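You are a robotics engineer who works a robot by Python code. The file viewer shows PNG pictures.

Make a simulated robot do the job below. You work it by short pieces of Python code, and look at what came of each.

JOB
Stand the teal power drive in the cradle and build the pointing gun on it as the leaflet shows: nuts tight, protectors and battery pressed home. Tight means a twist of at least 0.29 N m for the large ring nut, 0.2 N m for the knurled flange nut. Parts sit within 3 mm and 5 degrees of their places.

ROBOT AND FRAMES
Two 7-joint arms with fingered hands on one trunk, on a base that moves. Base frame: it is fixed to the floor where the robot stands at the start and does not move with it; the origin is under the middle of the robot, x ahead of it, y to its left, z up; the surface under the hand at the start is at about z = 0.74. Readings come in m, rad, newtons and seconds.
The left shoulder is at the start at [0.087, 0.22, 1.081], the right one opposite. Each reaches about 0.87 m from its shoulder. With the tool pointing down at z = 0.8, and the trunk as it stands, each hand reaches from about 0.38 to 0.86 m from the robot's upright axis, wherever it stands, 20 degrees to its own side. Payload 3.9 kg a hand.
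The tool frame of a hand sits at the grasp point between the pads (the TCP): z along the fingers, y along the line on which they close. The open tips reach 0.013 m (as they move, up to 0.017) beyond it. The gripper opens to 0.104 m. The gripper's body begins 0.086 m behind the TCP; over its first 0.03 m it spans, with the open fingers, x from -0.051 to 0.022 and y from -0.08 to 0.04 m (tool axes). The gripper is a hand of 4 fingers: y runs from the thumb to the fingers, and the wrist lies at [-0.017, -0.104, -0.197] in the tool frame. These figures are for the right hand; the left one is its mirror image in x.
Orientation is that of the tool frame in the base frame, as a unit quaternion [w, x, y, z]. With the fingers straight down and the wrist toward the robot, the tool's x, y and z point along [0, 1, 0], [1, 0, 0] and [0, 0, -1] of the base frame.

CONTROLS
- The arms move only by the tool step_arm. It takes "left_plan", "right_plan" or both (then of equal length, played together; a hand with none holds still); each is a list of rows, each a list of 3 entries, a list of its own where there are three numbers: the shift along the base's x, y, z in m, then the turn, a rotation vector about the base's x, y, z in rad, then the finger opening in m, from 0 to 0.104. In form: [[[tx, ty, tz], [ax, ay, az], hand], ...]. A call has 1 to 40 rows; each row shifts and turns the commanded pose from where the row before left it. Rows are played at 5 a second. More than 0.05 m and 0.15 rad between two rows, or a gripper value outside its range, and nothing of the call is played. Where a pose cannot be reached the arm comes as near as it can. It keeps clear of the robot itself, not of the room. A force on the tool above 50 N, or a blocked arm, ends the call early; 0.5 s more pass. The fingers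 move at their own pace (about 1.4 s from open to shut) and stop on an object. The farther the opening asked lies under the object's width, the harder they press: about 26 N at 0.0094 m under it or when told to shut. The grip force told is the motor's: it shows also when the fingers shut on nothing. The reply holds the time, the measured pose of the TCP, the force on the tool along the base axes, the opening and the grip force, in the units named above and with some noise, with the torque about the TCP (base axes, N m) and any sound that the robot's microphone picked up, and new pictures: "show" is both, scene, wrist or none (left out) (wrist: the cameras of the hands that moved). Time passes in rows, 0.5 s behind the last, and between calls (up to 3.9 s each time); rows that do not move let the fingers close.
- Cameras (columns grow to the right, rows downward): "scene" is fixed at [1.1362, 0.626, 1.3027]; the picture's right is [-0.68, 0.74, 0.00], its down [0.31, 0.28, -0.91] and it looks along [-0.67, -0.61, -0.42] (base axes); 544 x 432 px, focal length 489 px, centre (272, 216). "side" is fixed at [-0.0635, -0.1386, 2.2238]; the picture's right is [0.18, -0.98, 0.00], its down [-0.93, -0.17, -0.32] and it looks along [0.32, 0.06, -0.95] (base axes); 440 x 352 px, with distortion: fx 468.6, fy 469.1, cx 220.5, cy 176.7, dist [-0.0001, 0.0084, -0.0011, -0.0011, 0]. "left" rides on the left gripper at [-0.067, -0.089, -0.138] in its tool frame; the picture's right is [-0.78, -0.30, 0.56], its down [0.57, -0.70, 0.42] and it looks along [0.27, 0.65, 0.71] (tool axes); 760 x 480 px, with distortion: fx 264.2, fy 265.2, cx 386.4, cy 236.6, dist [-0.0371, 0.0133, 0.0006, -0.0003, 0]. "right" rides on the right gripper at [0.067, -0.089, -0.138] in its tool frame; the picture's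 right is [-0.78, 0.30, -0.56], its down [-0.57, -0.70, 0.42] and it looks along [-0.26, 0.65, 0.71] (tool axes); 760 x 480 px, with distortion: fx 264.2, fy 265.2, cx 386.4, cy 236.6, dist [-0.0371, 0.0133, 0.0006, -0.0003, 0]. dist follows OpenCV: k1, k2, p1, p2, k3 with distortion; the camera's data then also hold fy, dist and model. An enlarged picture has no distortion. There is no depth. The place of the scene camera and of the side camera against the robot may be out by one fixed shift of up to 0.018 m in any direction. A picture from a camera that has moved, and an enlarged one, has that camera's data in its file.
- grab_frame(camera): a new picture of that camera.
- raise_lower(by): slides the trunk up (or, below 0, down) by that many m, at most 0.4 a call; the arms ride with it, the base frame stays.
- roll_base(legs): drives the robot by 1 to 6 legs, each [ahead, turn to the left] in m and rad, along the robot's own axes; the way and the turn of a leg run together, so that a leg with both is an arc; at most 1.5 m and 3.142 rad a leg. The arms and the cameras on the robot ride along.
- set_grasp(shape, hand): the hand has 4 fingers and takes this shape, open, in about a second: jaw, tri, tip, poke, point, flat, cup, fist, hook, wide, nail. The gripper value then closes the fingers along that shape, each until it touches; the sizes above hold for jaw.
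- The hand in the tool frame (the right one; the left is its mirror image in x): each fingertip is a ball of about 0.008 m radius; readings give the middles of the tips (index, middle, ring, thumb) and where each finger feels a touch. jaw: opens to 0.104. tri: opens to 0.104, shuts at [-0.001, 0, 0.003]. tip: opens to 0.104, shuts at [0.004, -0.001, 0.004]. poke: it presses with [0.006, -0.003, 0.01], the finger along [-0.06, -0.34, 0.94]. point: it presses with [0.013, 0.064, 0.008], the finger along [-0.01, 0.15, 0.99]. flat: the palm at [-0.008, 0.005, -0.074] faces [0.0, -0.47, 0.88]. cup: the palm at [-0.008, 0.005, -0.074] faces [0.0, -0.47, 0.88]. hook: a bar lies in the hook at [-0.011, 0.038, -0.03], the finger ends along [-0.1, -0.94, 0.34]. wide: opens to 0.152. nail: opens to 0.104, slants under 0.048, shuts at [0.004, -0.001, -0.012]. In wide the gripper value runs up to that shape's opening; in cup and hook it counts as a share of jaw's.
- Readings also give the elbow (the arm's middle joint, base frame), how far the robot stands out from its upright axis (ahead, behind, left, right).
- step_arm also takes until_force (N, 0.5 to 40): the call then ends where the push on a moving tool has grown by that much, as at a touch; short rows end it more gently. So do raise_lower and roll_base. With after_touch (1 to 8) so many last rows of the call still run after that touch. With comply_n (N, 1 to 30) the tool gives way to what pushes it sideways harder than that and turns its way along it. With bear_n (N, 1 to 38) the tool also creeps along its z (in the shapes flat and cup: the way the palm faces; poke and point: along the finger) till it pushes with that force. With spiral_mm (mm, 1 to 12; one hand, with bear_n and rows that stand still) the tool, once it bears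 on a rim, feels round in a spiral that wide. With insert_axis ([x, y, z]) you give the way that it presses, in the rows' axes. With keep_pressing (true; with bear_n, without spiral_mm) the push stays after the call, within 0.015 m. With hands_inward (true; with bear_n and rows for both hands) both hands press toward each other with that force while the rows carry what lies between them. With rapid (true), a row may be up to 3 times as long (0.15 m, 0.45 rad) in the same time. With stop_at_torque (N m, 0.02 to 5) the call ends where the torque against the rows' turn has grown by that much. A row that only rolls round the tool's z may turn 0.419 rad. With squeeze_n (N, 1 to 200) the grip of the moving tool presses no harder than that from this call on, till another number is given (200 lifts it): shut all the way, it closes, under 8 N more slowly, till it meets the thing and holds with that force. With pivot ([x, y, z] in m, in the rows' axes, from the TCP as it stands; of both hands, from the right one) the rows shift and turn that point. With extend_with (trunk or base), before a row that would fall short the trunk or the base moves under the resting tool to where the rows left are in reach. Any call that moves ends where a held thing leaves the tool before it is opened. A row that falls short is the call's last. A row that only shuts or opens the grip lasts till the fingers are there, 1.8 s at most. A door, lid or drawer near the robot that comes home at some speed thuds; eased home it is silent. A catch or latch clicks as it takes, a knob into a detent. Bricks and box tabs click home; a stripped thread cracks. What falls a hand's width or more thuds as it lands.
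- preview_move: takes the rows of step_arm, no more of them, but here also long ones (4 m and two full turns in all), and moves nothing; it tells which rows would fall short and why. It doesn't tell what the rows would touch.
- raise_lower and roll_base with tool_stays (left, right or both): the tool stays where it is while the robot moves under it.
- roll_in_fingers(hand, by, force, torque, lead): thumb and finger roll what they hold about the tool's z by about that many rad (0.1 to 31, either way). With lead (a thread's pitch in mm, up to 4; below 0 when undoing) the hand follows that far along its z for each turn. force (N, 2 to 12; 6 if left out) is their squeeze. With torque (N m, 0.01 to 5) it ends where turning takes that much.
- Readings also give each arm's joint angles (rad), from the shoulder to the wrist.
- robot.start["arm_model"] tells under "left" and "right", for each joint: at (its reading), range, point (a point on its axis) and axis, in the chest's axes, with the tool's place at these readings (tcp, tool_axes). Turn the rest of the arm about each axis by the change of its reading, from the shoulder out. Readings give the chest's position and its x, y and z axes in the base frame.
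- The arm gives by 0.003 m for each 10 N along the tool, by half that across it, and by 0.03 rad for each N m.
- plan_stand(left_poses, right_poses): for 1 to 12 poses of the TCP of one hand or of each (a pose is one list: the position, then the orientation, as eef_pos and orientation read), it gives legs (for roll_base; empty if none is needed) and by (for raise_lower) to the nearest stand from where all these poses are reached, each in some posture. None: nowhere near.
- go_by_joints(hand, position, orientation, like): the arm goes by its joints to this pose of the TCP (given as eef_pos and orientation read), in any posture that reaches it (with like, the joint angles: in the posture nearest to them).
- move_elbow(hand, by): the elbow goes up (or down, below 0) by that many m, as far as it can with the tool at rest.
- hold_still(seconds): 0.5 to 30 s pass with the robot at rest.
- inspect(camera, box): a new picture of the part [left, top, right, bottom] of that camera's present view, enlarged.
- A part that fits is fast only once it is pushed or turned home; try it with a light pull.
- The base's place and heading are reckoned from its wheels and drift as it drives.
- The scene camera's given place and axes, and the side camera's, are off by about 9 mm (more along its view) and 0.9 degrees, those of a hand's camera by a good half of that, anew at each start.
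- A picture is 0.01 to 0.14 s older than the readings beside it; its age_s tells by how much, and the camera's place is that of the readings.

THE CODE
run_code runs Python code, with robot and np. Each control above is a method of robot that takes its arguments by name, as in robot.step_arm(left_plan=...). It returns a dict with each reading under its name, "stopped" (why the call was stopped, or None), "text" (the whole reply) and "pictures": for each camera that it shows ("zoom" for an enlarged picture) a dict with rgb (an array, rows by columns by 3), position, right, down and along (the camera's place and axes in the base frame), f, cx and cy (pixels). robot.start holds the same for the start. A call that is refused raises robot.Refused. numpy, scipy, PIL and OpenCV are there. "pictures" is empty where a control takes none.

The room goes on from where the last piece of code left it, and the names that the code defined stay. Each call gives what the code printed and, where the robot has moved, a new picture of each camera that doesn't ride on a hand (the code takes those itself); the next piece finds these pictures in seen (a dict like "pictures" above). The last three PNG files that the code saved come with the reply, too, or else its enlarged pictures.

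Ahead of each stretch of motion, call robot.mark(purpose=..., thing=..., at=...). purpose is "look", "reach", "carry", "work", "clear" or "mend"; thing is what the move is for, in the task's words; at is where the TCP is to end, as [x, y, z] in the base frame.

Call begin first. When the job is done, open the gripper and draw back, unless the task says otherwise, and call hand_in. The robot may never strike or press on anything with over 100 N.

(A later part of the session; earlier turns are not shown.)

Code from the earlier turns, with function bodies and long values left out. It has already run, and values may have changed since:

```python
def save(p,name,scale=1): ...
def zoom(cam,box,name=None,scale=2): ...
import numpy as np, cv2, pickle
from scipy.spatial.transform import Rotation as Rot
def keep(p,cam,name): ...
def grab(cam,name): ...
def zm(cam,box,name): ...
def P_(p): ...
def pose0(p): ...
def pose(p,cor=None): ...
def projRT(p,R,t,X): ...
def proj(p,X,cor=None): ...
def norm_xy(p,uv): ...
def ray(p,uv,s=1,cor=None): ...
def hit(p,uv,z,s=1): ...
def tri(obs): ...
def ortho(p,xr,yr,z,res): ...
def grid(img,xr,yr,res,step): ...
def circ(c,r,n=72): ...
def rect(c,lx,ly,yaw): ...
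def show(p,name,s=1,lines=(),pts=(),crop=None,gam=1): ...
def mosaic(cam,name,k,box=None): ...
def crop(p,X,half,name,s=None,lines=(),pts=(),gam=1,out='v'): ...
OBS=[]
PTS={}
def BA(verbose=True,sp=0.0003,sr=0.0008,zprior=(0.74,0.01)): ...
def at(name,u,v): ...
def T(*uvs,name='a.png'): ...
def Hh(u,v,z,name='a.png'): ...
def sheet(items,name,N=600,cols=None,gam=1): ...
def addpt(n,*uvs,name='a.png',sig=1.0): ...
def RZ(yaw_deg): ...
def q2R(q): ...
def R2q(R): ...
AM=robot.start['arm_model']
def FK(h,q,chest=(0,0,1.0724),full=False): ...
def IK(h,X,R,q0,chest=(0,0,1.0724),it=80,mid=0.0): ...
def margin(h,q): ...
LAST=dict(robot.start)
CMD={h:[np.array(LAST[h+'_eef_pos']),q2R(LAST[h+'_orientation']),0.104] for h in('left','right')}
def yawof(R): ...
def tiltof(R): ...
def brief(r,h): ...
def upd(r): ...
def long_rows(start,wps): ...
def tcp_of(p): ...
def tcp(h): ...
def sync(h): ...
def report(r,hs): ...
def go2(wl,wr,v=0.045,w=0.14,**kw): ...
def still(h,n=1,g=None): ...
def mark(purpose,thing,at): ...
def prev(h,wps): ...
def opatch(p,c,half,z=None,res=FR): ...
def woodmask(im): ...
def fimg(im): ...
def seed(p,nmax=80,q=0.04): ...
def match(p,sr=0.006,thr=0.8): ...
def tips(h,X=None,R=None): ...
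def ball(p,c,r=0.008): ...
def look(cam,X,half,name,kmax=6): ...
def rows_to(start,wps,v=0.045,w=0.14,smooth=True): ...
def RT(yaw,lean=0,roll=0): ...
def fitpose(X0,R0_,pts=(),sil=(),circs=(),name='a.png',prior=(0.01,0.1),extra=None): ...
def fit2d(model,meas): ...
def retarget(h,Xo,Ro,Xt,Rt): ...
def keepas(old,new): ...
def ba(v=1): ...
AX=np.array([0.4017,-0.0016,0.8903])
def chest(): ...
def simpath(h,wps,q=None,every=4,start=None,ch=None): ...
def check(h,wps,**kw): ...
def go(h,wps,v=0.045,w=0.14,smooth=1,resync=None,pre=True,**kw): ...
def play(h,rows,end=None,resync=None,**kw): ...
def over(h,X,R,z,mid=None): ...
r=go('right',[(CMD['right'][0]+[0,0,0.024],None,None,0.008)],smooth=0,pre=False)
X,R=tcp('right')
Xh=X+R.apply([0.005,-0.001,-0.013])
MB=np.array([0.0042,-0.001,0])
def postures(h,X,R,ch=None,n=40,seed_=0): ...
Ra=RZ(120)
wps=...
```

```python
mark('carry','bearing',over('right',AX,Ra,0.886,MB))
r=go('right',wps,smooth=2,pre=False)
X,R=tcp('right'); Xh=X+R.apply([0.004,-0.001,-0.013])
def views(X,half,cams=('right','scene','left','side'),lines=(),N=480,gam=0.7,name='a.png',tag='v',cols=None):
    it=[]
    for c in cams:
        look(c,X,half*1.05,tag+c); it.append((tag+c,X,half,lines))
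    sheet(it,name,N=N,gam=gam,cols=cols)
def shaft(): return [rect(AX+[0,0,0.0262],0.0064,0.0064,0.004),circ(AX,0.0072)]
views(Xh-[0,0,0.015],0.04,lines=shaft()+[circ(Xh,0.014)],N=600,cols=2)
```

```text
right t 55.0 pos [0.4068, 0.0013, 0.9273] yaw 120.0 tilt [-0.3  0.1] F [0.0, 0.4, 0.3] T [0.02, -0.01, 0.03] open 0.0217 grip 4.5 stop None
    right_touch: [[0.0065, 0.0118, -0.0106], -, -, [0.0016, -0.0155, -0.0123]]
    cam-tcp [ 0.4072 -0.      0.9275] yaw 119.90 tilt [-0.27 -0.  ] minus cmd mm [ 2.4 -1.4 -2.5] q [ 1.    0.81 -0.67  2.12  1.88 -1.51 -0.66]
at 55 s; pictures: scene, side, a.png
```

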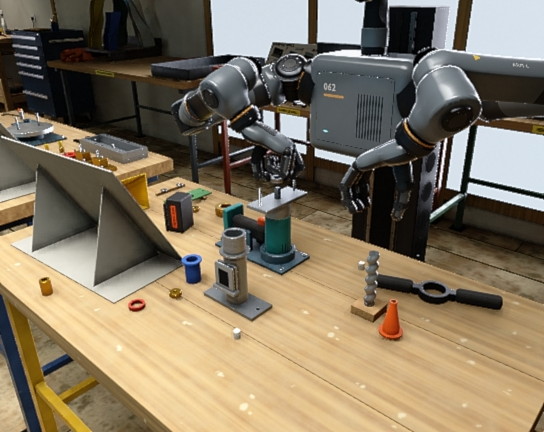

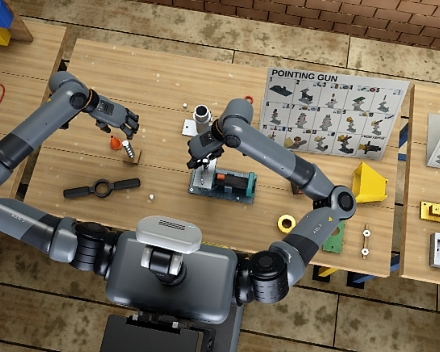

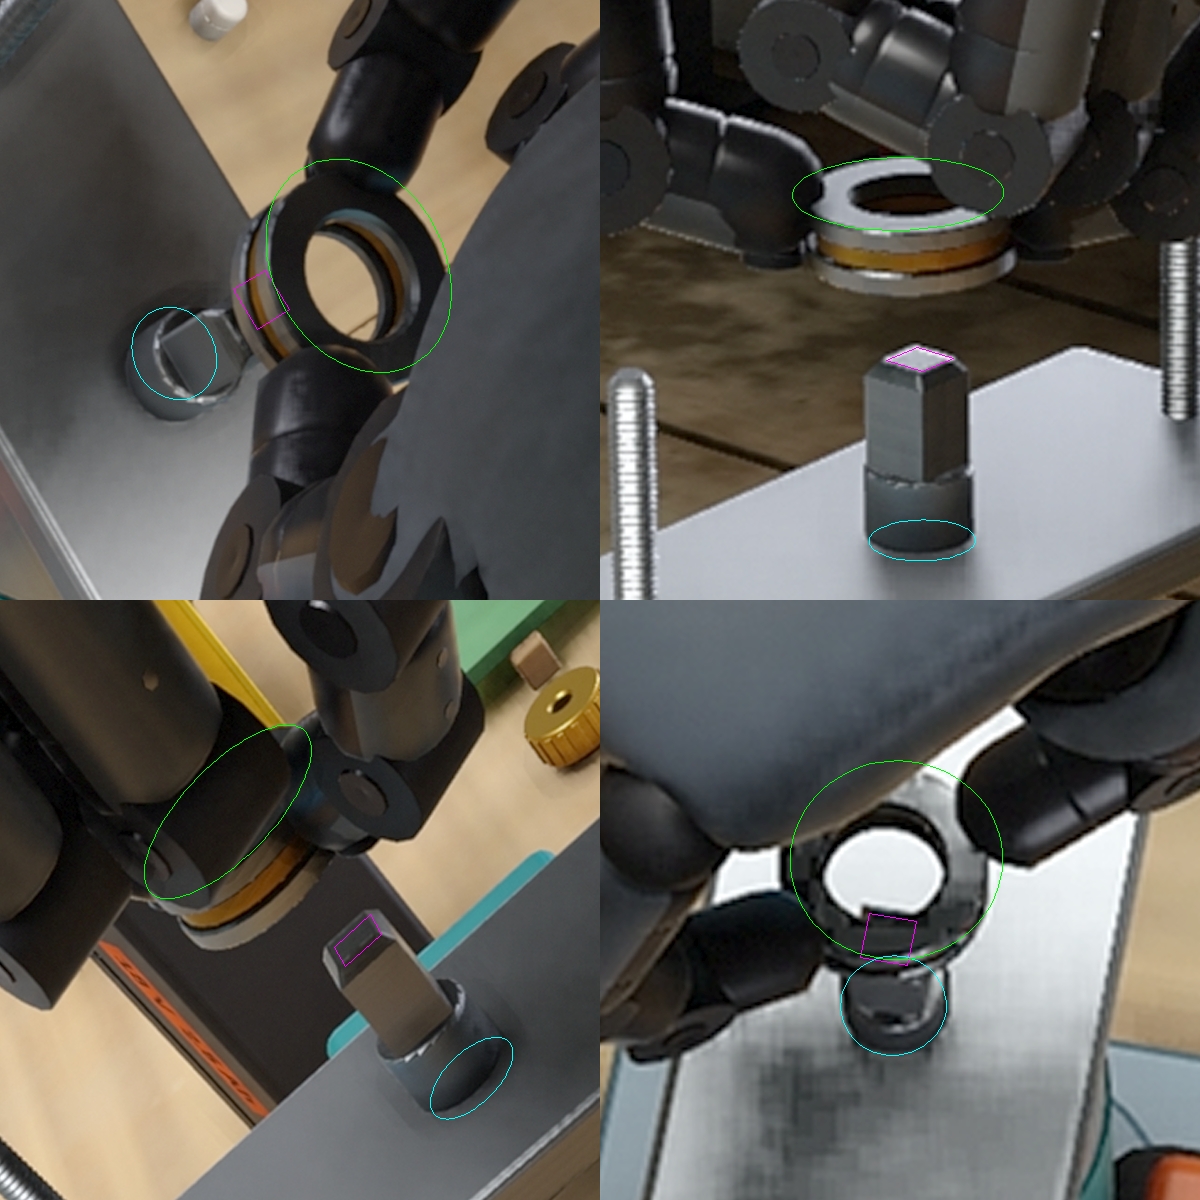

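```python
Xo,e_=T((884,866),(911,195)); print(Xo,e_)
print(T((884,866),(911,195),(362,277)))
Xf,Rf=fitpose(Xo,Rot.identity(),pts=[((0,0,0),(884,866)),((0,0,0),(911,195))],circs=[(-0.009,0.014,q) for q in [(910,295),(860,290),(980,288),(808,262),(1016,262),(200,948),(260,935),(315,885)]]+[(0,0.014,q) for q in [(780,866),(988,866),(910,160),(910,235)]])
print('shaft now',T((917,358),(358,939),(888,933)))
mosaic('right','R6',2); match('R6',thr=0.72)
e=ba(2)
```

```text
[ 0.4033 -0.0014  0.9404] [0.1 0.1]
(array([ 0.4043, -0.0018,  0.9396]), array([0.9, 1.3, 1.9]))
fit [ 0.4037 -0.0013  0.9406] tilt xy deg [ 0.29 -1.46] yaw -0.65 err [0.5 0.1] [0.  0.2 0.4 0.  0.1 0.4 0.3 0.6 0.2 0.3 0.  0.6]
shaft now (array([ 0.4021, -0.0016,  0.9169]), array([0.3, 0.5, 0.4]))
R6 matched 13 median off mm [ 1.92 -2.09  0.  ] sd [0.34 0.71 0.  ]
scene rot mrad [ 1.2  2.2 18.8] mm [ 16.7  10.6 -10.8] sd [0.3 1.1 0.5 1.1 0.8 1.2]
side rot mrad [-3.9  1.7 -3.9] mm [-7.6 -2.4 -2.5] sd [0.6 0.8 1.1 1.3 1.1 1.9]
left rot mrad [-13.1  -0.   -7.2] mm [ 0.6 -2.2 10.8] sd [1.1 1.  1.1 0.6 0.5 0.7]
right rot mrad [-2.6 -9.2 -5.4] mm [ 5.9  3.3 -6.6] sd [1.2 1.2 1.2 0.7 0.6 0.8]
table z 0.7399 +- 0.0008 cost 388.8 n 672
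  L1 25 med 0.20 [] [ 1.2  0.4 -0.5  0.7  0.   0.2]
  L2 19 med 0.23 [('sq', np.float64(6.7))] [-0.3 -0.4  0.2 -0.5  0.2 -0.6]
  L7 28 med 0.40 [('f11', np.float64(4.8))] [-1.1  0.4  0.7  0.1 -0.2 -0.1]
  R1 18 med 0.54 [] [ 0.2 -0.  -0.7 -0.6 -0.4  0.1]
  R1z 1 med 0.23 [] [ 0.2 -0.  -0.7 -0.6 -0.4  0.1]
  R3 19 med 0.36 [] [ 0.3  0.4 -0.1  0.4  0.2  0.2]
  R6 13 med 0.42 [] [-0.5 -0.6 -0.3  0.  -0.2  0.3]
  leftM 37 med 0.32 [] [-0.4 -0.4 -0.7 -0.2 -0.1  0.6]
  rightM 30 med 0.33 [] [-0.2 -0.2  0.9  0.3  0.5 -0.6]
  s1 5 med 69.18 [('b1', np.float64(68.8)), ('b2', np.float64(69.5)), ('b3', np.float64(63.4)), ('b4', np.float64(69.2)), ('b5', np.float64(100.4))] [0. 0. 0. 0. 0. 0.]
  sA1 7 med 0.40 [] [0. 0. 0. 0. 0. 0.]
  sA2 7 med 0.49 [] [0. 0. 0. 0. 0. 0.]
  sceneM 62 med 0.24 [] [0. 0. 0. 0. 0. 0.]
  sideM 93 med 0.45 [('f66', np.float64(6.0))] [0. 0. 0. 0. 0. 0.]
  sideM1 21 med 0.26 [] [0. 0. 0. 0. 0. 0.]
  sideM2 35 med 0.35 [] [0. 0. 0. 0. 0. 0.]
  sideM3 75 med 0.31 [('f66', np.float64(4.6)), ('f128', np.float64(4.1))] [0. 0. 0. 0. 0. 0.]
at 55 s; pictures: 386_zoom.png, 387_zoom.png, 388_zoom.png
```

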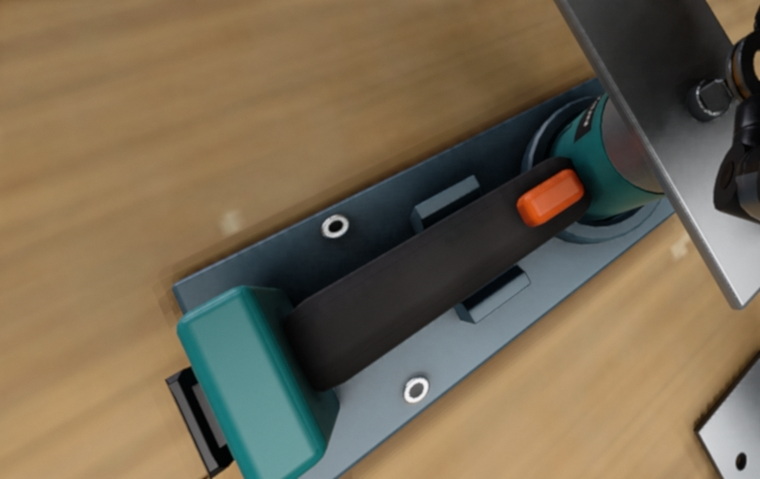

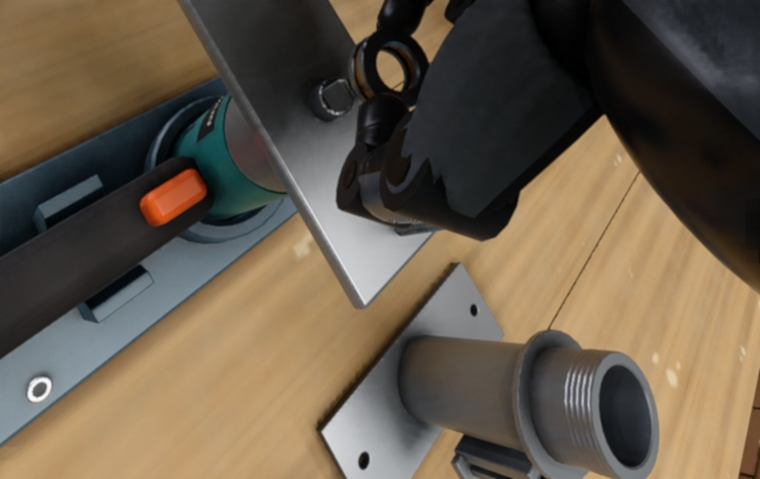

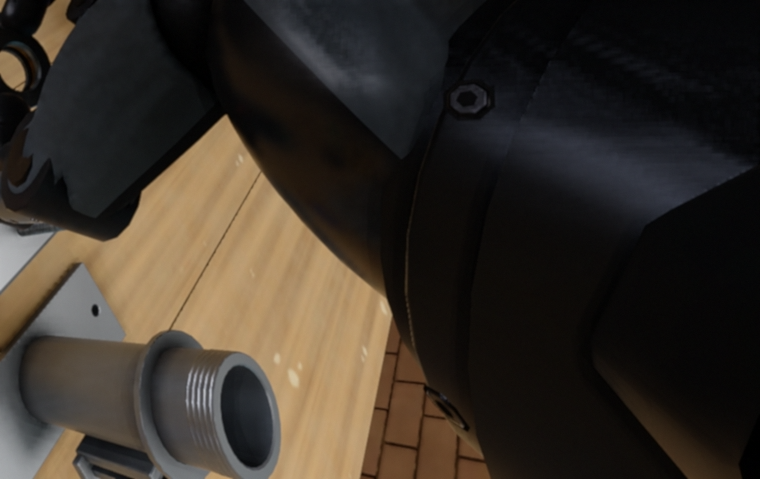

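```python
OBS[:]=[o for o in OBS if o[0]!='s1' and o[1] not in('f66',)]
e=ba(1)
for n in 'sF sN sQ p1 p2 p3 p4'.split(): print(n,PTS[n])
AX=np.array([*((PTS['sF']+PTS['sN']+PTS['sQ'])/3)[:2],0.8903]); print(AX)
p=CMD['right'][0]+[-0.0016,-0.0004,0]
r=go('right',[(p-[0,0,0.010],None,None,0.005),(p-[0,0,0.046],None,None,0.004)],smooth=0,until_force=2.5,pre=False)
views(AX+[0,0,0.012],0.035,cams=('right','scene','left'),lines=shaft()+[circ(AX+[0,0,0.009],0.014)],N=500)
```

```text
scene rot mrad [ 1.2  2.2 18.8] mm [ 16.7  10.6 -10.8] sd [0.3 1.1 0.5 1.1 0.8 1.2]
side rot mrad [-3.9  1.8 -3.9] mm [-7.7 -2.4 -2.6] sd [0.6 0.8 1.1 1.3 1.1 1.9]
left rot mrad [-13.1  -0.   -7.2] mm [ 0.6 -2.2 10.8] sd [1.1 1.  1.1 0.6 0.5 0.7]
right rot mrad [-2.6 -9.2 -5.5] mm [ 5.9  3.2 -6.7] sd [1.2 1.2 1.2 0.7 0.6 0.8]
table z 0.7399 +- 0.0008 cost 226.7 n 658
sF [ 0.4587 -0.002   0.9315]
sN [ 0.3468 -0.003   0.9318]
sQ [ 0.4028 -0.0029  0.9165]
p1 [ 0.4705 -0.0303  0.8904]
p2 [0.4691 0.026  0.8912]
p3 [0.3353 0.0252 0.8898]
p4 [ 0.336  -0.0311  0.8909]
[ 0.4028 -0.0026  0.8903]
right t 57.0 pos [0.4042, 0.001, 0.9087] yaw 120.0 tilt [-0.1  0.1] F [0.1, -0.1, 0.3] T [0.02, 0.01, -0.01] open 0.0221 grip 5.1 stop stopped in row 7 (right hand): the force on the tool changed by as much as was asked; the commanded pose now lies on the row's line, as far along as the tool got
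    right_touch: [[0.0069, 0.0118, -0.0107], -, -, [0.0022, -0.015, -0.0135]] | stopped in row 7 (right hand): the force on the tool changed by as much as was asked; the commanded pose now lies on the row's line, as far along as the tool got
    cam-tcp [0.4045 0.0015 0.9087] yaw 119.98 tilt [-0.14  0.06] minus cmd mm [ 1.2  0.5 24.7] q [ 0.96  0.81 -0.7   2.13  1.84 -1.49 -0.68]
at 57 s; pictures: scene, side, a.png
```

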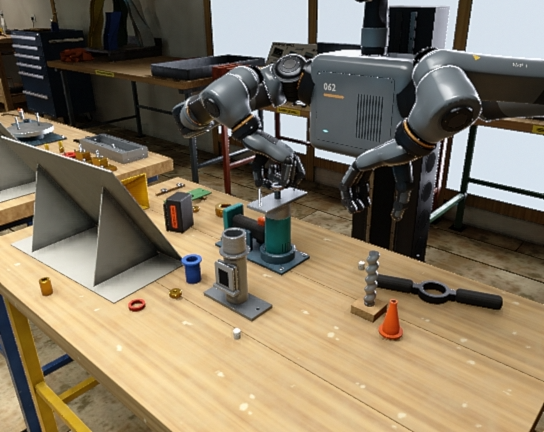

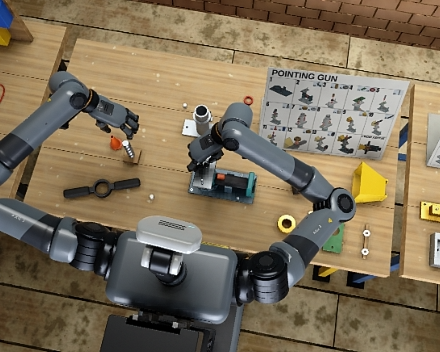

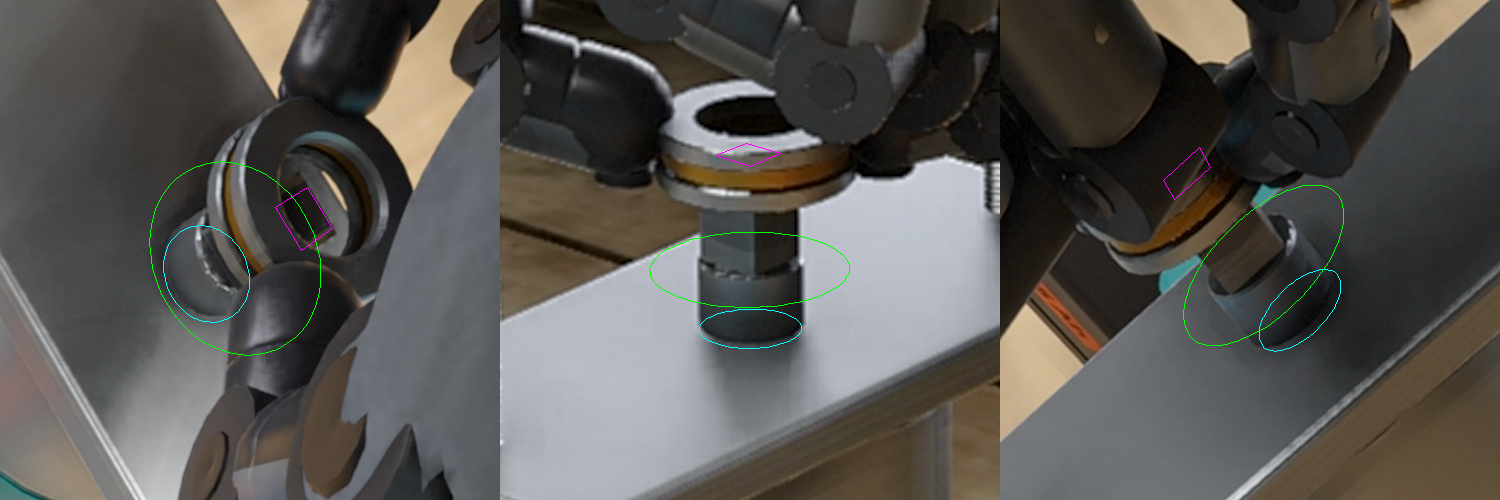

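```python
print(T((757,116),(330,196)), Hh(757,116,0.9218))
p=CMD['right'][0]+[0.0004,-0.0006,0]
r=go('right',[(p-[0,0,0.001],None,None,0.004),([p[0],p[1],0.8835],None,None,0.003)],smooth=0,until_force=4,pre=False)
views(AX+[0,0,0.012],0.035,cams=('right','scene','left'),lines=shaft()+[circ(AX+[0,0,0.009],0.014)],N=500)
```

```text
(array([ 0.4019, -0.0018,  0.9223]), array([0., 0.])) [ 0.401  -0.0026  0.9218]
right t 59.7 pos [0.4049, -0.0005, 0.8865] yaw 120.0 tilt [-0.1  0.1] F [0.3, -0.6, 0.1] T [-0.03, 0.01, -0.02] open 0.0213 grip 4.7 stop stopped in row 10 (right hand): the force on the tool changed by as much as was asked; the commanded pose now lies on the row's line, as far along as the tool got
    right_touch: [[0.0068, 0.0123, -0.011], -, -, [0.0021, -0.0145, -0.0117]] | stopped in row 10 (right hand): the force on the tool changed by as much as was asked; the commanded pose now lies on the row's line, as far along as the tool got
    cam-tcp [0.406  0.0003 0.8873] yaw 119.92 tilt [-0.01  0.01] minus cmd mm [ 1.1 -0.5  3.8] q [ 0.93  0.81 -0.72  2.13  1.8  -1.47 -0.7 ]
at 60 s; pictures: scene, side, a.png
```

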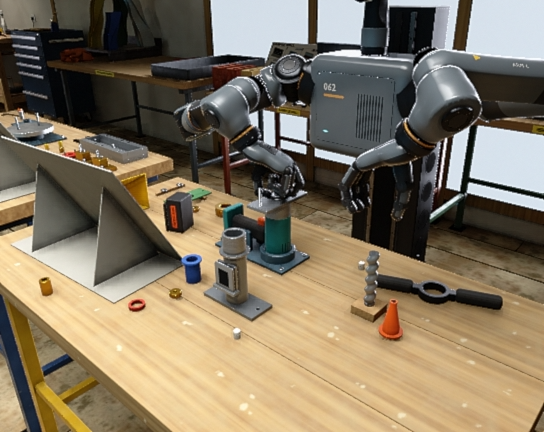

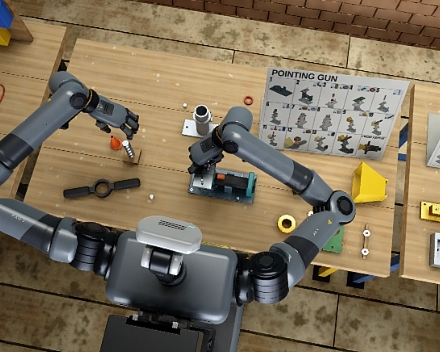

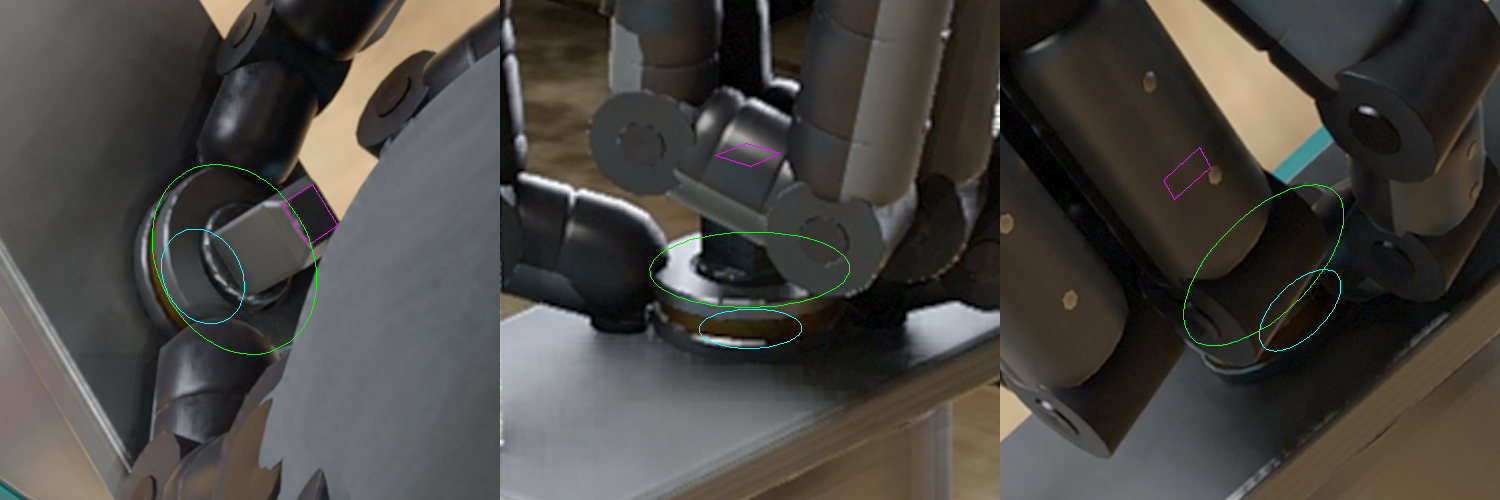

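```python
mark('clear','bearing',[0.42,-0.36,0.97])
r=play('right',still('right',1,0.04))
p=CMD['right'][0]
r=go('right',[(p+[0,0,0.075],None,None,0.03),([0.42,-0.18,0.99],RZ(105),None),([0.42,-0.36,0.97],RZ(80),None)],smooth=2)
src10='''
HS=np.array([[-0.067,-0.089,-0.138,0.02],[-0.04,-0.085,-0.15,0.02],[0.015,-0.02,-0.10,0.042],[0.015,0.018,-0.075,0.038],[0.017,-0.062,-0.142,0.048],[0,-0.045,-0.035,0.016],[0,-0.045,-0.075,0.024],[-0.012,0.042,-0.03,0.015],[0.011,0.027,-0.025,0.015],[0.036,0.027,-0.03,0.016]])
def spheres(h,q,ch):
    X,Rm,P,A=FK(h,q,ch,True); s=1 if h=='left' else -1
    H=HS*[s,1,1,1]; out=[np.append(X+Rm@c[:3],c[3]) for c in H]; W=P[5]; a=A[5]*s; E=P[3]
    out+=[np.append(W+a*k,0.05) for k in(-0.01,0.035,0.075)]
    out+=[np.append((W+a*0.075)*(1-k)+E*k,0.045) for k in np.linspace(0.15,0.85,6)]+[np.append(E,0.062)]
    out+=[np.append(E*(1-k)+P[1]*k,0.055) for k in(0.25,0.5,0.75)]
    return np.array(out)
'''
open('geo.py','a').write(src10); exec(src10)
mosaic('scene','sceneT',2); mosaic('side','sideT',2)
S=np.vstack([spheres(h,LAST[h+'_joint angles'],chest()) for h in('left','right')])
show('sceneT','a.png',1.1,lines=[ball('sceneT',s[:3],s[3]) for s in S],gam=0.7); show('sideT','b.png',1.2,lines=[ball('sideT',s[:3],s[3]) for s in S])
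```

```text
right t 61.2 pos [0.4051, -0.0004, 0.8865] yaw 120.0 tilt [-0.1  0.1] F [-0.6, -0.3, 1.2] T [-0.01, 0.01, -0.03] open 0.0421 grip 1.7 stop None
    left_mean force: [0.03, 0.1, 0.22] | right_mean force: [-0.03, -0.28, 0.72] | right_touch: [[0.0146, 0.0239, -0.0038], -, -, -]
    cam-tcp [0.4061 0.0004 0.8873] yaw 119.93 tilt [-0.04  0.02] minus cmd mm [0.1 0.1 0. ] q [ 0.93  0.81 -0.72  2.13  1.8  -1.47 -0.7 ]
right t 64.7 pos [0.4201, -0.3604, 0.9685] yaw 79.8 tilt [-0.1 -0.1] F [-0.2, 0.2, 0.7] T [-0.01, 0.0, -0.01] open 0.0394 grip 0.0 stop None
    cam-tcp [ 0.4194 -0.3596  0.9702] yaw 79.72 tilt [ 0.03 -0.05] minus cmd mm [-0.6  0.4  0.2] q [-0.05  1.42  0.48  2.01  2.14 -1.62 -0.86]
at 65 s; pictures: scene, side, a.png, b.png
```

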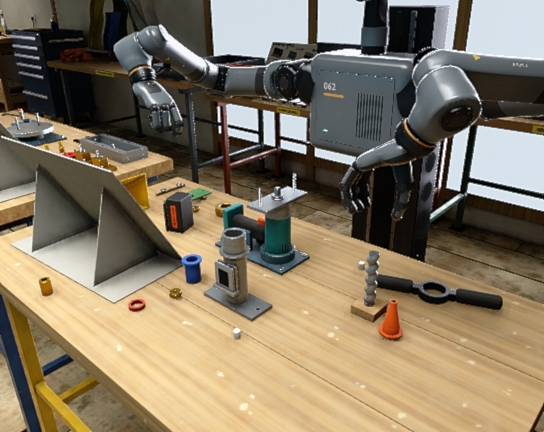

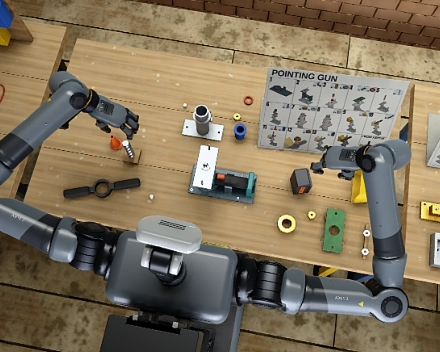

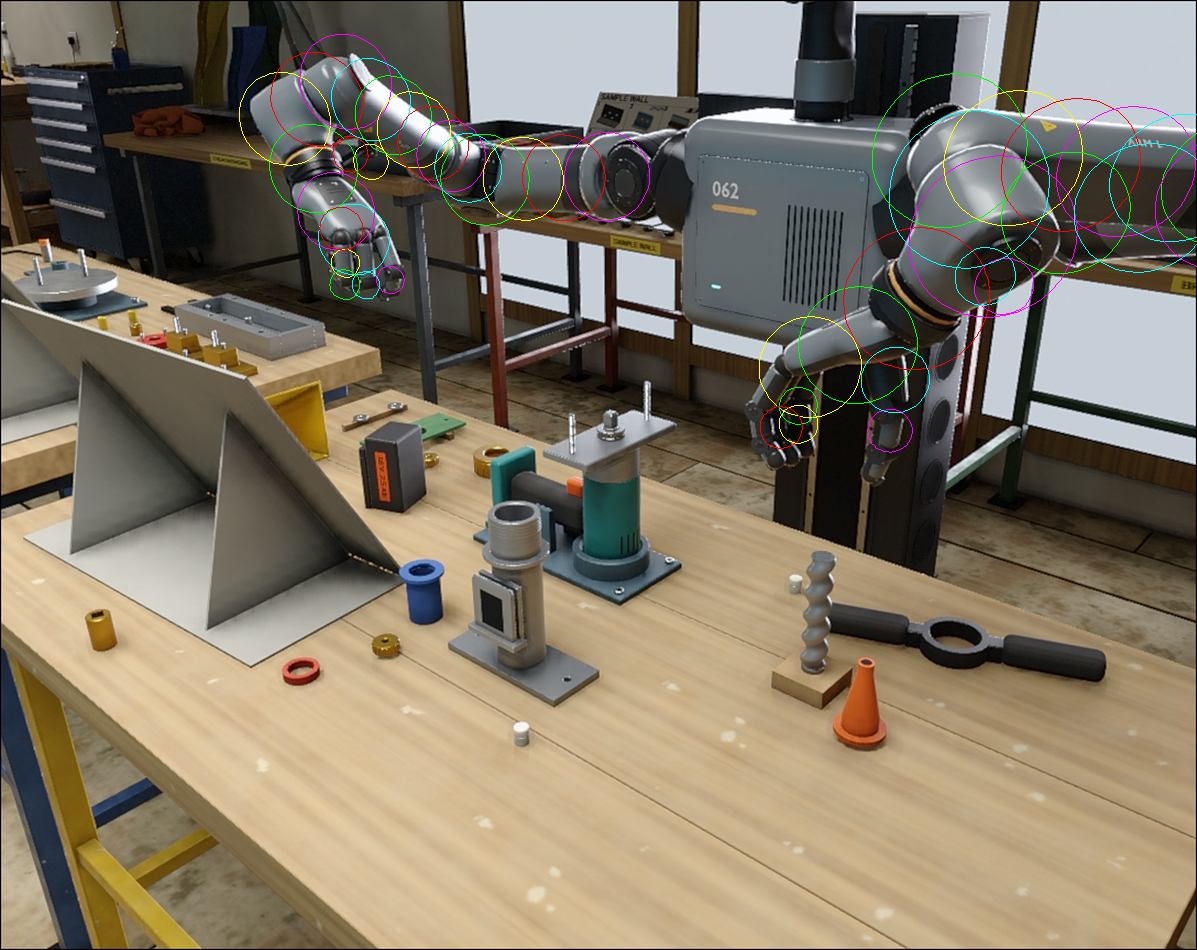

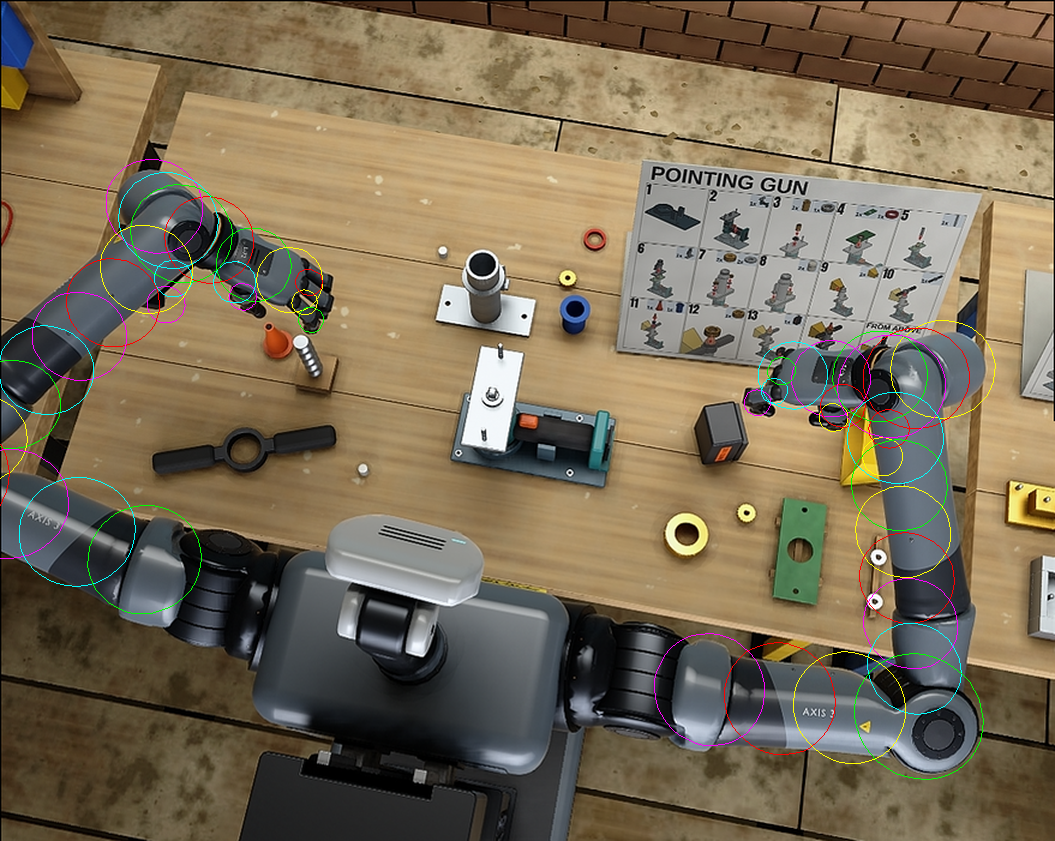

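```python
BL=hit('sideM',(889/0.65,418/0.65),0.742); TL=tri([('sideM',(933/0.65,107/0.65)),('rightM',(667/0.8,37/0.8))])[0]; TR=tri([('sideM',(1486/0.65,161/0.65)),('scene0',(0,139))])[0]; BR=BL+TR-TL; BR[2]=BL[2]
nb=np.cross(TL-BL,TR-TL); nb/=np.linalg.norm(nb)
def onboard(p,uv):
    t,d=ray(p,uv); d=d[0]; return t+d*((BL-t)@nb)/(d@nb)
g1b=hit('sceneT',(207/1.1,629/1.1),0.742); g1t=onboard('sceneT',(228/1.1,411/1.1)); g1f=hit('sceneT',(350/1.1,556/1.1),0.742)
print(BL,TL,TR,g1b,g1t,g1f,hit('sceneT',(251/1.1,664/1.1),0.742))
print('column',tri([('sceneT',(958/1.1,14/1.1)),('sideT',(259/1.2,752/1.2))]))
print('chest bottom front',tri([('sceneT',(720/1.1,300/1.1)),('sceneM',proj('sceneM',hit('sceneT',(720/1.1,300/1.1),0.9))[0])]) if 0 else '')
t,d=ray('sceneT',(690/1.1,322/1.1)); d=d[0]; print('chest low right corner',t+d*(-0.14-t[1])/d[1])
def tripts(a,b,c,s=0.01):
    n=int(max(np.linalg.norm(b-a),np.linalg.norm(c-a),np.linalg.norm(c-b))/s)+1
    return np.array([a+(b-a)*i/n+(c-a)*j/n for i in range(n+1) for j in range(n+1-i)])
def cylpts(c,r,z0,z1): return np.vstack([circ([c[0],c[1],z],rr,12) for z in np.arange(z1,z0,-0.01) for rr in(r,)])
from scipy.spatial import cKDTree
OB={'board':np.vstack([tripts(BL,TL,TR),tripts(BL,TR,BR),tripts(g1b,g1t,g1f)]),
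 'housing':cylpts((0.583,0.046),0.028,0.74,0.893),'stator':cylpts((0.588,-0.08),0.02,0.74,0.793),
 'drive':np.vstack([cylpts(AX+[s,0,0],0.028,0.87,0.932) for s in(-0.05,0,0.05)]),'rotor':cylpts((0.44,0.263),0.012,0.74,0.865)}
KD={k:cKDTree(v) for k,v in OB.items()}
def clear(S):
    out={k:(t.query(S[:,:3])[0]-S[:,3]).min() for k,t in KD.items()}; out['table']=(S[:,2]-S[:,3]).min()-0.74; return out
def b2w(b): # base (x,y,heading)
    Rb=Rot.from_euler('z',b[2]); return Rb,np.array([b[0],b[1],0])
def Sworld(h,q,b,cz):
    S=spheres(h,q,np.array([0,0,cz])); Rb,tb=b2w(b); S[:,:3]=Rb.apply(S[:,:3])+tb; return S
CP=T_=tri([at('a.png',0,0)]) if 0 else None
CP=np.array([0.8155,-0.2715,0.7738])
PIN=np.array([-0.004,-0.001,0.004])
def Rhand(yaw,roll): return Rot.from_rotvec(RZ(yaw).apply([0,1,0])*np.radians(-roll))*RZ(yaw)
print(Rhand(0,45).apply([0,0,1]))
res=[]
for (ahead,turn) in [(0,-35),(0,-45),(0.1,-25),(0.15,-20),(0.2,0),(0.12,-40)]:
  th=np.radians(turn); b=(ahead*np.sinc(th/np.pi),ahead*(1-np.cos(th))/th if turn else 0,th); Rb_,tb=b2w(b)
  for cz in (1.0724,1.17):
    best=None
    for yaw in (-10,-25,-40,-55):
      for roll in (25,35,45):
        R=Rhand(yaw,roll); X=CP-[0,0,0.009]-R.apply(PIN)
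        for q0 in ([1.6,0.9,-1.2,0.8,1.2,-1,0.5],[2.0,0.8,-2.0,0.8,1.5,-0.5,0.5]):
            q,e=IK('left',Rb_.inv().apply(X-tb),Rb_.inv()*R,q0,np.array([0,0,cz]),it=30)
            if e>1e-3: continue
            c=clear(Sworld('left',q,b,cz)); sc=min(c['board'],c['housing'],c['stator'],c['drive'],c['table']+0.03,q[3]/10)
            if best is None or sc>best[0]: best=(sc,yaw,roll,q.round(2),{k:round(v,3) for k,v in c.items()})
    print(ahead,turn,cz,best)
```

```text
[ 0.5577 -0.1474  0.742 ] [ 0.7059 -0.1366  1.0055] [ 0.7405 -0.5562  1.0002] [ 0.7413 -0.2212  0.742 ] [ 0.68   -0.2262  0.9456] [ 0.5648 -0.2356  0.742 ] [ 0.7457 -0.137   0.742 ]
column (array([-0.067 ,  0.0912,  1.2608]), array([0.7166, 0.7166]))
chest bottom front 
chest low right corner [ 0.0968 -0.14    0.9112]
[ 0.     -0.7071 -0.7071]
0 -35 1.0724 (np.float64(0.007780550115848918), -10, 45, array([ 1.33,  0.78, -2.03,  0.88,  1.05,  0.12,  2.03]), {'board': np.float64(0.03), 'housing': np.float64(0.008), 'stator': np.float64(0.043), 'drive': np.float64(0.043), 'rotor': np.float64(0.187), 'table': np.float64(0.005)})
0 -35 1.17 None
0 -45 1.0724 (np.float64(0.040026749652849844), -25, 35, array([ 1.47,  0.9 , -2.57,  0.9 ,  1.09,  0.45,  2.12]), {'board': np.float64(0.04), 'housing': np.float64(0.049), 'stator': np.float64(0.095), 'drive': np.float64(0.082), 'rotor': np.float64(0.25), 'table': np.float64(0.014)})
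0 -45 1.17 (np.float64(0.027619713130217893), -25, 25, array([ 1.17,  0.67, -2.57,  0.42,  0.88,  0.44,  2.35]), {'board': np.float64(0.028), 'housing': np.float64(0.062), 'stator': np.float64(0.11), 'drive': np.float64(0.075), 'rotor': np.float64(0.267), 'table': np.float64(0.023)})
0.1 -25 1.0724 (np.float64(0.03458610888673205), -25, 45, array([ 1.59,  0.61, -2.38,  1.12,  1.4 ,  0.37,  1.76]), {'board': np.float64(0.043), 'housing': np.float64(0.044), 'stator': np.float64(0.081), 'drive': np.float64(0.115), 'rotor': np.float64(0.217), 'table': np.float64(0.005)})
0.1 -25 1.17 (np.float64(0.03996435027665565), -25, 35, array([ 1.33,  0.48, -2.23,  0.82,  1.02,  0.23,  1.9 ]), {'board': np.float64(0.04), 'housing': np.float64(0.057), 'stator': np.float64(0.089), 'drive': np.float64(0.114), 'rotor': np.float64(0.258), 'table': np.float64(0.014)})
0.15 -20 1.0724 (np.float64(0.04002616133208706), -25, 35, array([ 1.49,  0.71, -1.96,  1.34,  0.94, -0.08,  1.79]), {'board': np.float64(0.04), 'housing': np.float64(0.05), 'stator': np.float64(0.087), 'drive': np.float64(0.14), 'rotor': np.float64(0.191), 'table': np.float64(0.014)})
0.15 -20 1.17 (np.float64(0.0437365407198855), -40, 35, array([ 1.39,  0.28, -2.57,  0.69,  1.08,  0.56,  1.96]), {'board': np.float64(0.054), 'housing': np.float64(0.077), 'stator': np.float64(0.135), 'drive': np.float64(0.139), 'rotor': np.float64(0.265), 'table': np.float64(0.014)})
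0.2 0 1.0724 (np.float64(0.03997378426995271), -25, 35, array([ 1.83, -0.06, -2.44,  0.99,  1.44,  0.21,  1.9 ]), {'board': np.float64(0.04), 'housing': np.float64(0.053), 'stator': np.float64(0.089), 'drive': np.float64(0.116), 'rotor': np.float64(0.201), 'table': np.float64(0.014)})
0.2 0 1.17 (np.float64(0.01757169617533083), -10, 35, array([ 1.31, -0.05, -1.95,  0.75,  0.62, -0.2 ,  2.15]), {'board': np.float64(0.018), 'housing': np.float64(0.026), 'stator': np.float64(0.059), 'drive': np.float64(0.091), 'rotor': np.float64(0.2), 'table': np.float64(0.014)})
0.12 -40 1.0724 (np.float64(0.0437097425841709), -40, 35, array([ 1.68,  1.03, -2.56,  1.38,  1.14,  0.45,  1.69]), {'board': np.float64(0.054), 'housing': np.float64(0.098), 'stator': np.float64(0.126), 'drive': np.float64(0.125), 'rotor': np.float64(0.255), 'table': np.float64(0.014)})
0.12 -40 1.17 (np.float64(0.046941063548086984), -55, 25, array([ 1.41,  0.79, -2.57,  0.97,  0.97,  0.61,  1.68]), {'board': np.float64(0.047), 'housing': np.float64(0.129), 'stator': np.float64(0.164), 'drive': np.float64(0.185), 'rotor': np.float64(0.319), 'table': np.float64(0.023)})
at 65 s; pictures: none, as the robot has not moved
```

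```python
print(LAST['stands out'],LAST['robot x, y, heading'],LAST['chest position'])
print('table front',hit('sideT',(700/1.2,634/1.2),0.74),hit('sideT',(62/1.2,481/1.2),0.74),'base side',hit('sideT',(583/1.2,735/1.2),0.25),hit('sideT',(570/1.2,838/1.2),0.25))
def arc(ahead,turn):
    th=np.radians(turn); return (ahead*np.sinc(th/np.pi),ahead*(1-np.cos(th))/th if turn else 0,th)
def trial(b,cz,yaw,roll,verbose=False,mid=0.03):
    Rb_,tb=b2w(b); ch=np.array([0,0,cz]); q=np.array(LAST['left_joint angles']); X,Rm=FK('left',q,ch)
    st=[Rb_.apply(X)+tb,Rb_*Rot.from_matrix(Rm),0.05]
    R=Rhand(yaw,roll); G=CP-[0,0,0.009]-R.apply(PIN)
    wps=[([0.79,-0.03,0.93],R,None),(G+[0,0.09,0.08],None,None),(G+[0,0.02,0.03],None,None),(G,None,None)]
    rows,_=rows_to(st,wps,smooth=0); p,Rr,_=st; worst={}; emax=0
    for rw in rows:
        p=p+rw[0]; Rr=Rot.from_rotvec(rw[1])*Rr; q,e=IK('left',Rb_.inv().apply(p-tb),Rb_.inv()*Rr,q,ch,it=25,mid=mid); emax=max(emax,e)
        c=clear(Sworld('left',q,b,cz)); worst={k:min(v,worst.get(k,9)) for k,v in c.items()}
        if verbose: print(p.round(3),q.round(2),{k:round(float(v),3) for k,v in c.items()})
    return round(emax,4),q.round(2),{k:round(float(v),3) for k,v in worst.items()}
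for (a_,t_) in [(0.15,-30),(0.13,-38),(0.18,-22)]:
  for cz in (1.13,):
    for yaw,roll in [(-40,30),(-50,25),(-50,35),(-60,30)]:
        print(a_,t_,cz,yaw,roll,trial(arc(a_,t_),cz,yaw,roll))
```

```text
[0.504, 0.235, 0.575, 0.578] [0.0007, 0.0021, 0.003] [-0.0002, 0.0008, 1.0769]
table front [ 0.1814 -0.3197  0.74  ] [0.2273 0.5698 0.74  ] base side [ 0.0565 -0.2093  0.25  ] [-0.1094 -0.2158  0.25  ]
0.15 -30 1.13 -40 30 (np.float64(0.0), array([ 0.76,  0.73, -0.82,  1.3 ,  1.28, -0.69,  0.43]), {'board': 0.003, 'housing': 0.041, 'stator': 0.144, 'drive': 0.099, 'rotor': 0.141, 'table': 0.018})
0.15 -30 1.13 -50 25 (np.float64(0.0), array([ 0.82,  0.68, -0.8 ,  1.2 ,  1.39, -0.8 ,  0.15]), {'board': 0.006, 'housing': 0.052, 'stator': 0.16, 'drive': 0.093, 'rotor': 0.153, 'table': 0.023})
0.15 -30 1.13 -50 35 (np.float64(0.0), array([ 0.81,  0.61, -0.65,  1.04,  1.56, -0.88, -0.03]), {'board': 0.033, 'housing': 0.038, 'stator': 0.162, 'drive': 0.08, 'rotor': 0.138, 'table': 0.014})
0.15 -30 1.13 -60 30 (np.float64(0.0), array([ 0.91,  0.55, -0.66,  0.88,  1.61, -1.  , -0.27]), {'board': 0.023, 'housing': 0.05, 'stator': 0.174, 'drive': 0.079, 'rotor': 0.154, 'table': 0.018})
0.13 -38 1.13 -40 30 (np.float64(0.0), array([ 0.65,  0.92, -0.75,  1.35,  1.38, -0.65,  0.41]), {'board': 0.003, 'housing': 0.051, 'stator': 0.149, 'drive': 0.098, 'rotor': 0.159, 'table': 0.018})
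0.13 -38 1.13 -50 25 (np.float64(0.0), array([ 0.7 ,  0.86, -0.7 ,  1.26,  1.45, -0.79,  0.13]), {'board': 0.003, 'housing': 0.056, 'stator': 0.162, 'drive': 0.088, 'rotor': 0.163, 'table': 0.023})
0.13 -38 1.13 -50 35 (np.float64(0.0), array([ 0.68,  0.76, -0.51,  1.1 ,  1.59, -0.9 , -0.05]), {'board': 0.003, 'housing': 0.035, 'stator': 0.159, 'drive': 0.069, 'rotor': 0.142, 'table': 0.014})
0.13 -38 1.13 -60 30 (np.float64(0.0), array([ 0.78,  0.72, -0.53,  0.96,  1.62, -1.02, -0.27]), {'board': 0.003, 'housing': 0.044, 'stator': 0.17, 'drive': 0.069, 'rotor': 0.156, 'table': 0.018})
0.18 -22 1.13 -40 30 (np.float64(0.0), array([ 0.86,  0.58, -0.94,  1.27,  1.22, -0.68,  0.5 ]), {'board': 0.003, 'housing': 0.041, 'stator': 0.143, 'drive': 0.112, 'rotor': 0.142, 'table': 0.018})
0.18 -22 1.13 -50 25 (np.float64(0.0), array([ 0.92,  0.53, -0.93,  1.17,  1.35, -0.78,  0.21]), {'board': 0.008, 'housing': 0.055, 'stator': 0.161, 'drive': 0.107, 'rotor': 0.156, 'table': 0.023})
0.18 -22 1.13 -50 35 (np.float64(0.0), array([ 0.9 ,  0.47, -0.79,  1.02,  1.55, -0.84,  0.01]), {'board': 0.037, 'housing': 0.045, 'stator': 0.167, 'drive': 0.096, 'rotor': 0.142, 'table': 0.014})
0.18 -22 1.13 -60 30 (np.float64(0.0), array([ 1.  ,  0.4 , -0.78,  0.85,  1.6 , -0.96, -0.24]), {'board': 0.026, 'housing': 0.054, 'stator': 0.178, 'drive': 0.092, 'rotor': 0.157, 'table': 0.018})
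at 65 s; pictures: none, as the robot has not moved
```

```python
for uv,y in [((775,520),-0.091),((905,565),0.091),((936,572),0.091)]:
    t,d=ray('sceneT',np.array(uv)/1.1); d=d[0]; print(uv,t+d*(y-t[1])/d[1])
print('edge',hit('sceneT',(775/1.1,523/1.1),0.74),hit('sceneT',(936/1.1,573/1.1),0.74))
for uv in [(1066,5),(1040,275),(1160,352),(1290,150)]:
    t,d=ray('L7',np.array(uv)/0.85); d=d[0]; print('L7',uv,t+d*(-0.067-t[0])/d[0])
print(trial(arc(0.16,-25),1.13,-50,35,True))
```

```text
(775, 520) [-0.0487 -0.091   0.5938]
(905, 565) [-0.0946  0.091   0.5667]
(936, 572) [-0.2018  0.091   0.509 ]
edge [0.2035 0.0666 0.74  ] [0.1919 0.2551 0.74  ]
L7 (1066, 5) [-0.067  -0.1121  0.6988]
L7 (1040, 275) [-0.067  -0.1048  0.2636]
L7 (1160, 352) [-0.067   0.0988  0.2551]
L7 (1290, 150) [-0.067   0.1118  0.6105]
[0.677 0.014 1.   ] [ 0.56  1.67 -0.33  2.04  2.33 -1.29 -0.89] {'board': 0.101, 'housing': 0.141, 'stator': 0.234, 'drive': 0.186, 'rotor': 0.235, 'table': 0.27}
[0.69  0.009 0.992] [ 0.55  1.61 -0.33  1.99  2.29 -1.28 -0.79] {'board': 0.099, 'housing': 0.145, 'stator': 0.231, 'drive': 0.2, 'rotor': 0.227, 'table': 0.262}
[0.702 0.005 0.984] [ 0.54  1.56 -0.34  1.95  2.25 -1.26 -0.69] {'board': 0.089, 'housing': 0.143, 'stator': 0.23, 'drive': 0.207, 'rotor': 0.22, 'table': 0.253}
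[ 0.715 -0.     0.977] [ 0.53  1.51 -0.34  1.91  2.21 -1.24 -0.59] {'board': 0.082, 'housing': 0.143, 'stator': 0.23, 'drive': 0.204, 'rotor': 0.214, 'table': 0.243}
[ 0.727 -0.005  0.969] [ 0.52  1.47 -0.35  1.87  2.17 -1.22 -0.49] {'board': 0.08, 'housing': 0.144, 'stator': 0.232, 'drive': 0.201, 'rotor': 0.206, 'table': 0.233}
[ 0.74  -0.01   0.961] [ 0.51  1.43 -0.35  1.83  2.13 -1.19 -0.39] {'board': 0.084, 'housing': 0.146, 'stator': 0.235, 'drive': 0.199, 'rotor': 0.198, 'table': 0.222}
[ 0.752 -0.015  0.953] [ 0.51  1.39 -0.35  1.8   2.09 -1.17 -0.28] {'board': 0.092, 'housing': 0.149, 'stator': 0.239, 'drive': 0.196, 'rotor': 0.19, 'table': 0.211}
[ 0.765 -0.02   0.946] [ 0.5   1.35 -0.36  1.77  2.05 -1.13 -0.18] {'board': 0.103, 'housing': 0.153, 'stator': 0.241, 'drive': 0.194, 'rotor': 0.183, 'table': 0.2}
[ 0.777 -0.025  0.938] [ 0.5   1.32 -0.37  1.74  2.01 -1.1  -0.07] {'board': 0.117, 'housing': 0.158, 'stator': 0.239, 'drive': 0.191, 'rotor': 0.176, 'table': 0.189}
[ 0.79 -0.03  0.93] [ 0.5   1.29 -0.38  1.71  1.96 -1.06  0.05] {'board': 0.133, 'housing': 0.164, 'stator': 0.238, 'drive': 0.189, 'rotor': 0.169, 'table': 0.178}
[ 0.798 -0.067  0.909] [ 0.58  1.18 -0.46  1.67  1.86 -1.04  0.09] {'board': 0.131, 'housing': 0.174, 'stator': 0.219, 'drive': 0.182, 'rotor': 0.152, 'table': 0.157}
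[ 0.805 -0.104  0.888] [ 0.64  1.07 -0.53  1.6   1.77 -1.02  0.11] {'board': 0.115, 'housing': 0.151, 'stator': 0.207, 'drive': 0.174, 'rotor': 0.14, 'table': 0.136}
[ 0.813 -0.142  0.867] [ 0.71  0.95 -0.59  1.5   1.69 -1.    0.11] {'board': 0.085, 'housing': 0.126, 'stator': 0.201, 'drive': 0.164, 'rotor': 0.136, 'table': 0.115}
[ 0.82  -0.179  0.846] [ 0.77  0.83 -0.64  1.38  1.64 -0.98  0.1 ] {'board': 0.067, 'housing': 0.103, 'stator': 0.205, 'drive': 0.147, 'rotor': 0.14, 'table': 0.094}
[ 0.82  -0.214  0.821] [ 0.81  0.72 -0.68  1.27  1.59 -0.94  0.08] {'board': 0.054, 'housing': 0.08, 'stator': 0.207, 'drive': 0.128, 'rotor': 0.146, 'table': 0.069}
[ 0.82  -0.249  0.796] [ 0.86  0.6  -0.71  1.12  1.56 -0.9   0.04] {'board': 0.036, 'housing': 0.059, 'stator': 0.186, 'drive': 0.104, 'rotor': 0.161, 'table': 0.044}
[ 0.82  -0.269  0.766] [ 0.9   0.49 -0.72  0.96  1.56 -0.88 -0.05] {'board': 0.032, 'housing': 0.042, 'stator': 0.165, 'drive': 0.084, 'rotor': 0.173, 'table': 0.014}
(np.float64(0.0), array([ 0.9 ,  0.49, -0.72,  0.96,  1.56, -0.88, -0.05]), {'board': 0.032, 'housing': 0.042, 'stator': 0.165, 'drive': 0.084, 'rotor': 0.136, 'table': 0.014})
at 65 s; pictures: none, as the robot has not moved
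```

```python
mark('reach','brass coupling',[0.82,-0.269,0.766])
r=upd(robot.set_grasp(shape='tip',hand='left')); CMD['left'][2]=0.104; print(r['left_fingertips'])
r=upd(robot.raise_lower(by=0.055)); print(r['stopped'],r['chest position'])
r=upd(robot.roll_base(legs=[[0.16,float(np.radians(-25))]])); print(r['text'])
mosaic('left','L8',2); show('L8','a.png',0.8)
```

```text
[[-0.0111, 0.0573, 0.0029], [0.0115, -0.0038, -0.0438], [0.0299, -0.0054, -0.0498], [-0.0002, -0.0594, 0.0013]]
None [-0.0005, 0.0008, 1.1307]
clock: 69.3
left_eef_pos: [0.6636, 0.0173, 1.0107]
left_orientation: [0.001, 0.975, -0.222, -0.001]
left_contact_force: [0.3, -0.8, -0.6]
left_wrist_torque: [-0.04, -0.01, 0.03]
left_opening: 0.0906
left_gripper_force: 0.2
left_shape: tip
left_fingertips: [[-0.0122, 0.0583, 0.0033], [0.0118, -0.0041, -0.0459], [0.0303, -0.0069, -0.0539], [-0.0007, -0.0609, 0.0013]]
left_joint angles: [0.578, 1.728, -0.328, 2.084, 2.375, -1.306, -0.991]
left_elbow: [0.4875, 0.3644, 1.1905]
right_eef_pos: [0.3781, -0.5378, 1.0256]
right_orientation: [-0.001, 0.305, 0.952, -0.001]
right_contact_force: [-1.4, -0.4, -0.4]
right_wrist_torque: [0.0, 0.04, 0.0]
right_opening: 0.0394
right_gripper_force: 0.1
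right_shape: nail
right_fingertips: [[0.0098, 0.026, -0.0118], [-0.0114, -0.0045, -0.0462], [-0.0298, -0.0078, -0.0541], [0.0006, -0.0296, -0.0137]]
right_joint angles: [-0.051, 1.422, 0.476, 2.007, 2.145, -1.625, -0.862]
right_elbow: [0.0156, -0.5341, 1.1024]
trunk travel left (down, up): [-0.584, 0.356]
robot x, y, heading: [0.1539, -0.033, -0.442]
stands out: [0.503, 0.235, 0.575, 0.577]
chest position: [0.1526, -0.0343, 1.1315]
chest axes: [[0.9038, -0.428, 0.0004], [0.428, 0.9038, -0.0003], [-0.0003, 0.0004, 1.0]]
at 70 s; pictures: scene, side, a.png
```

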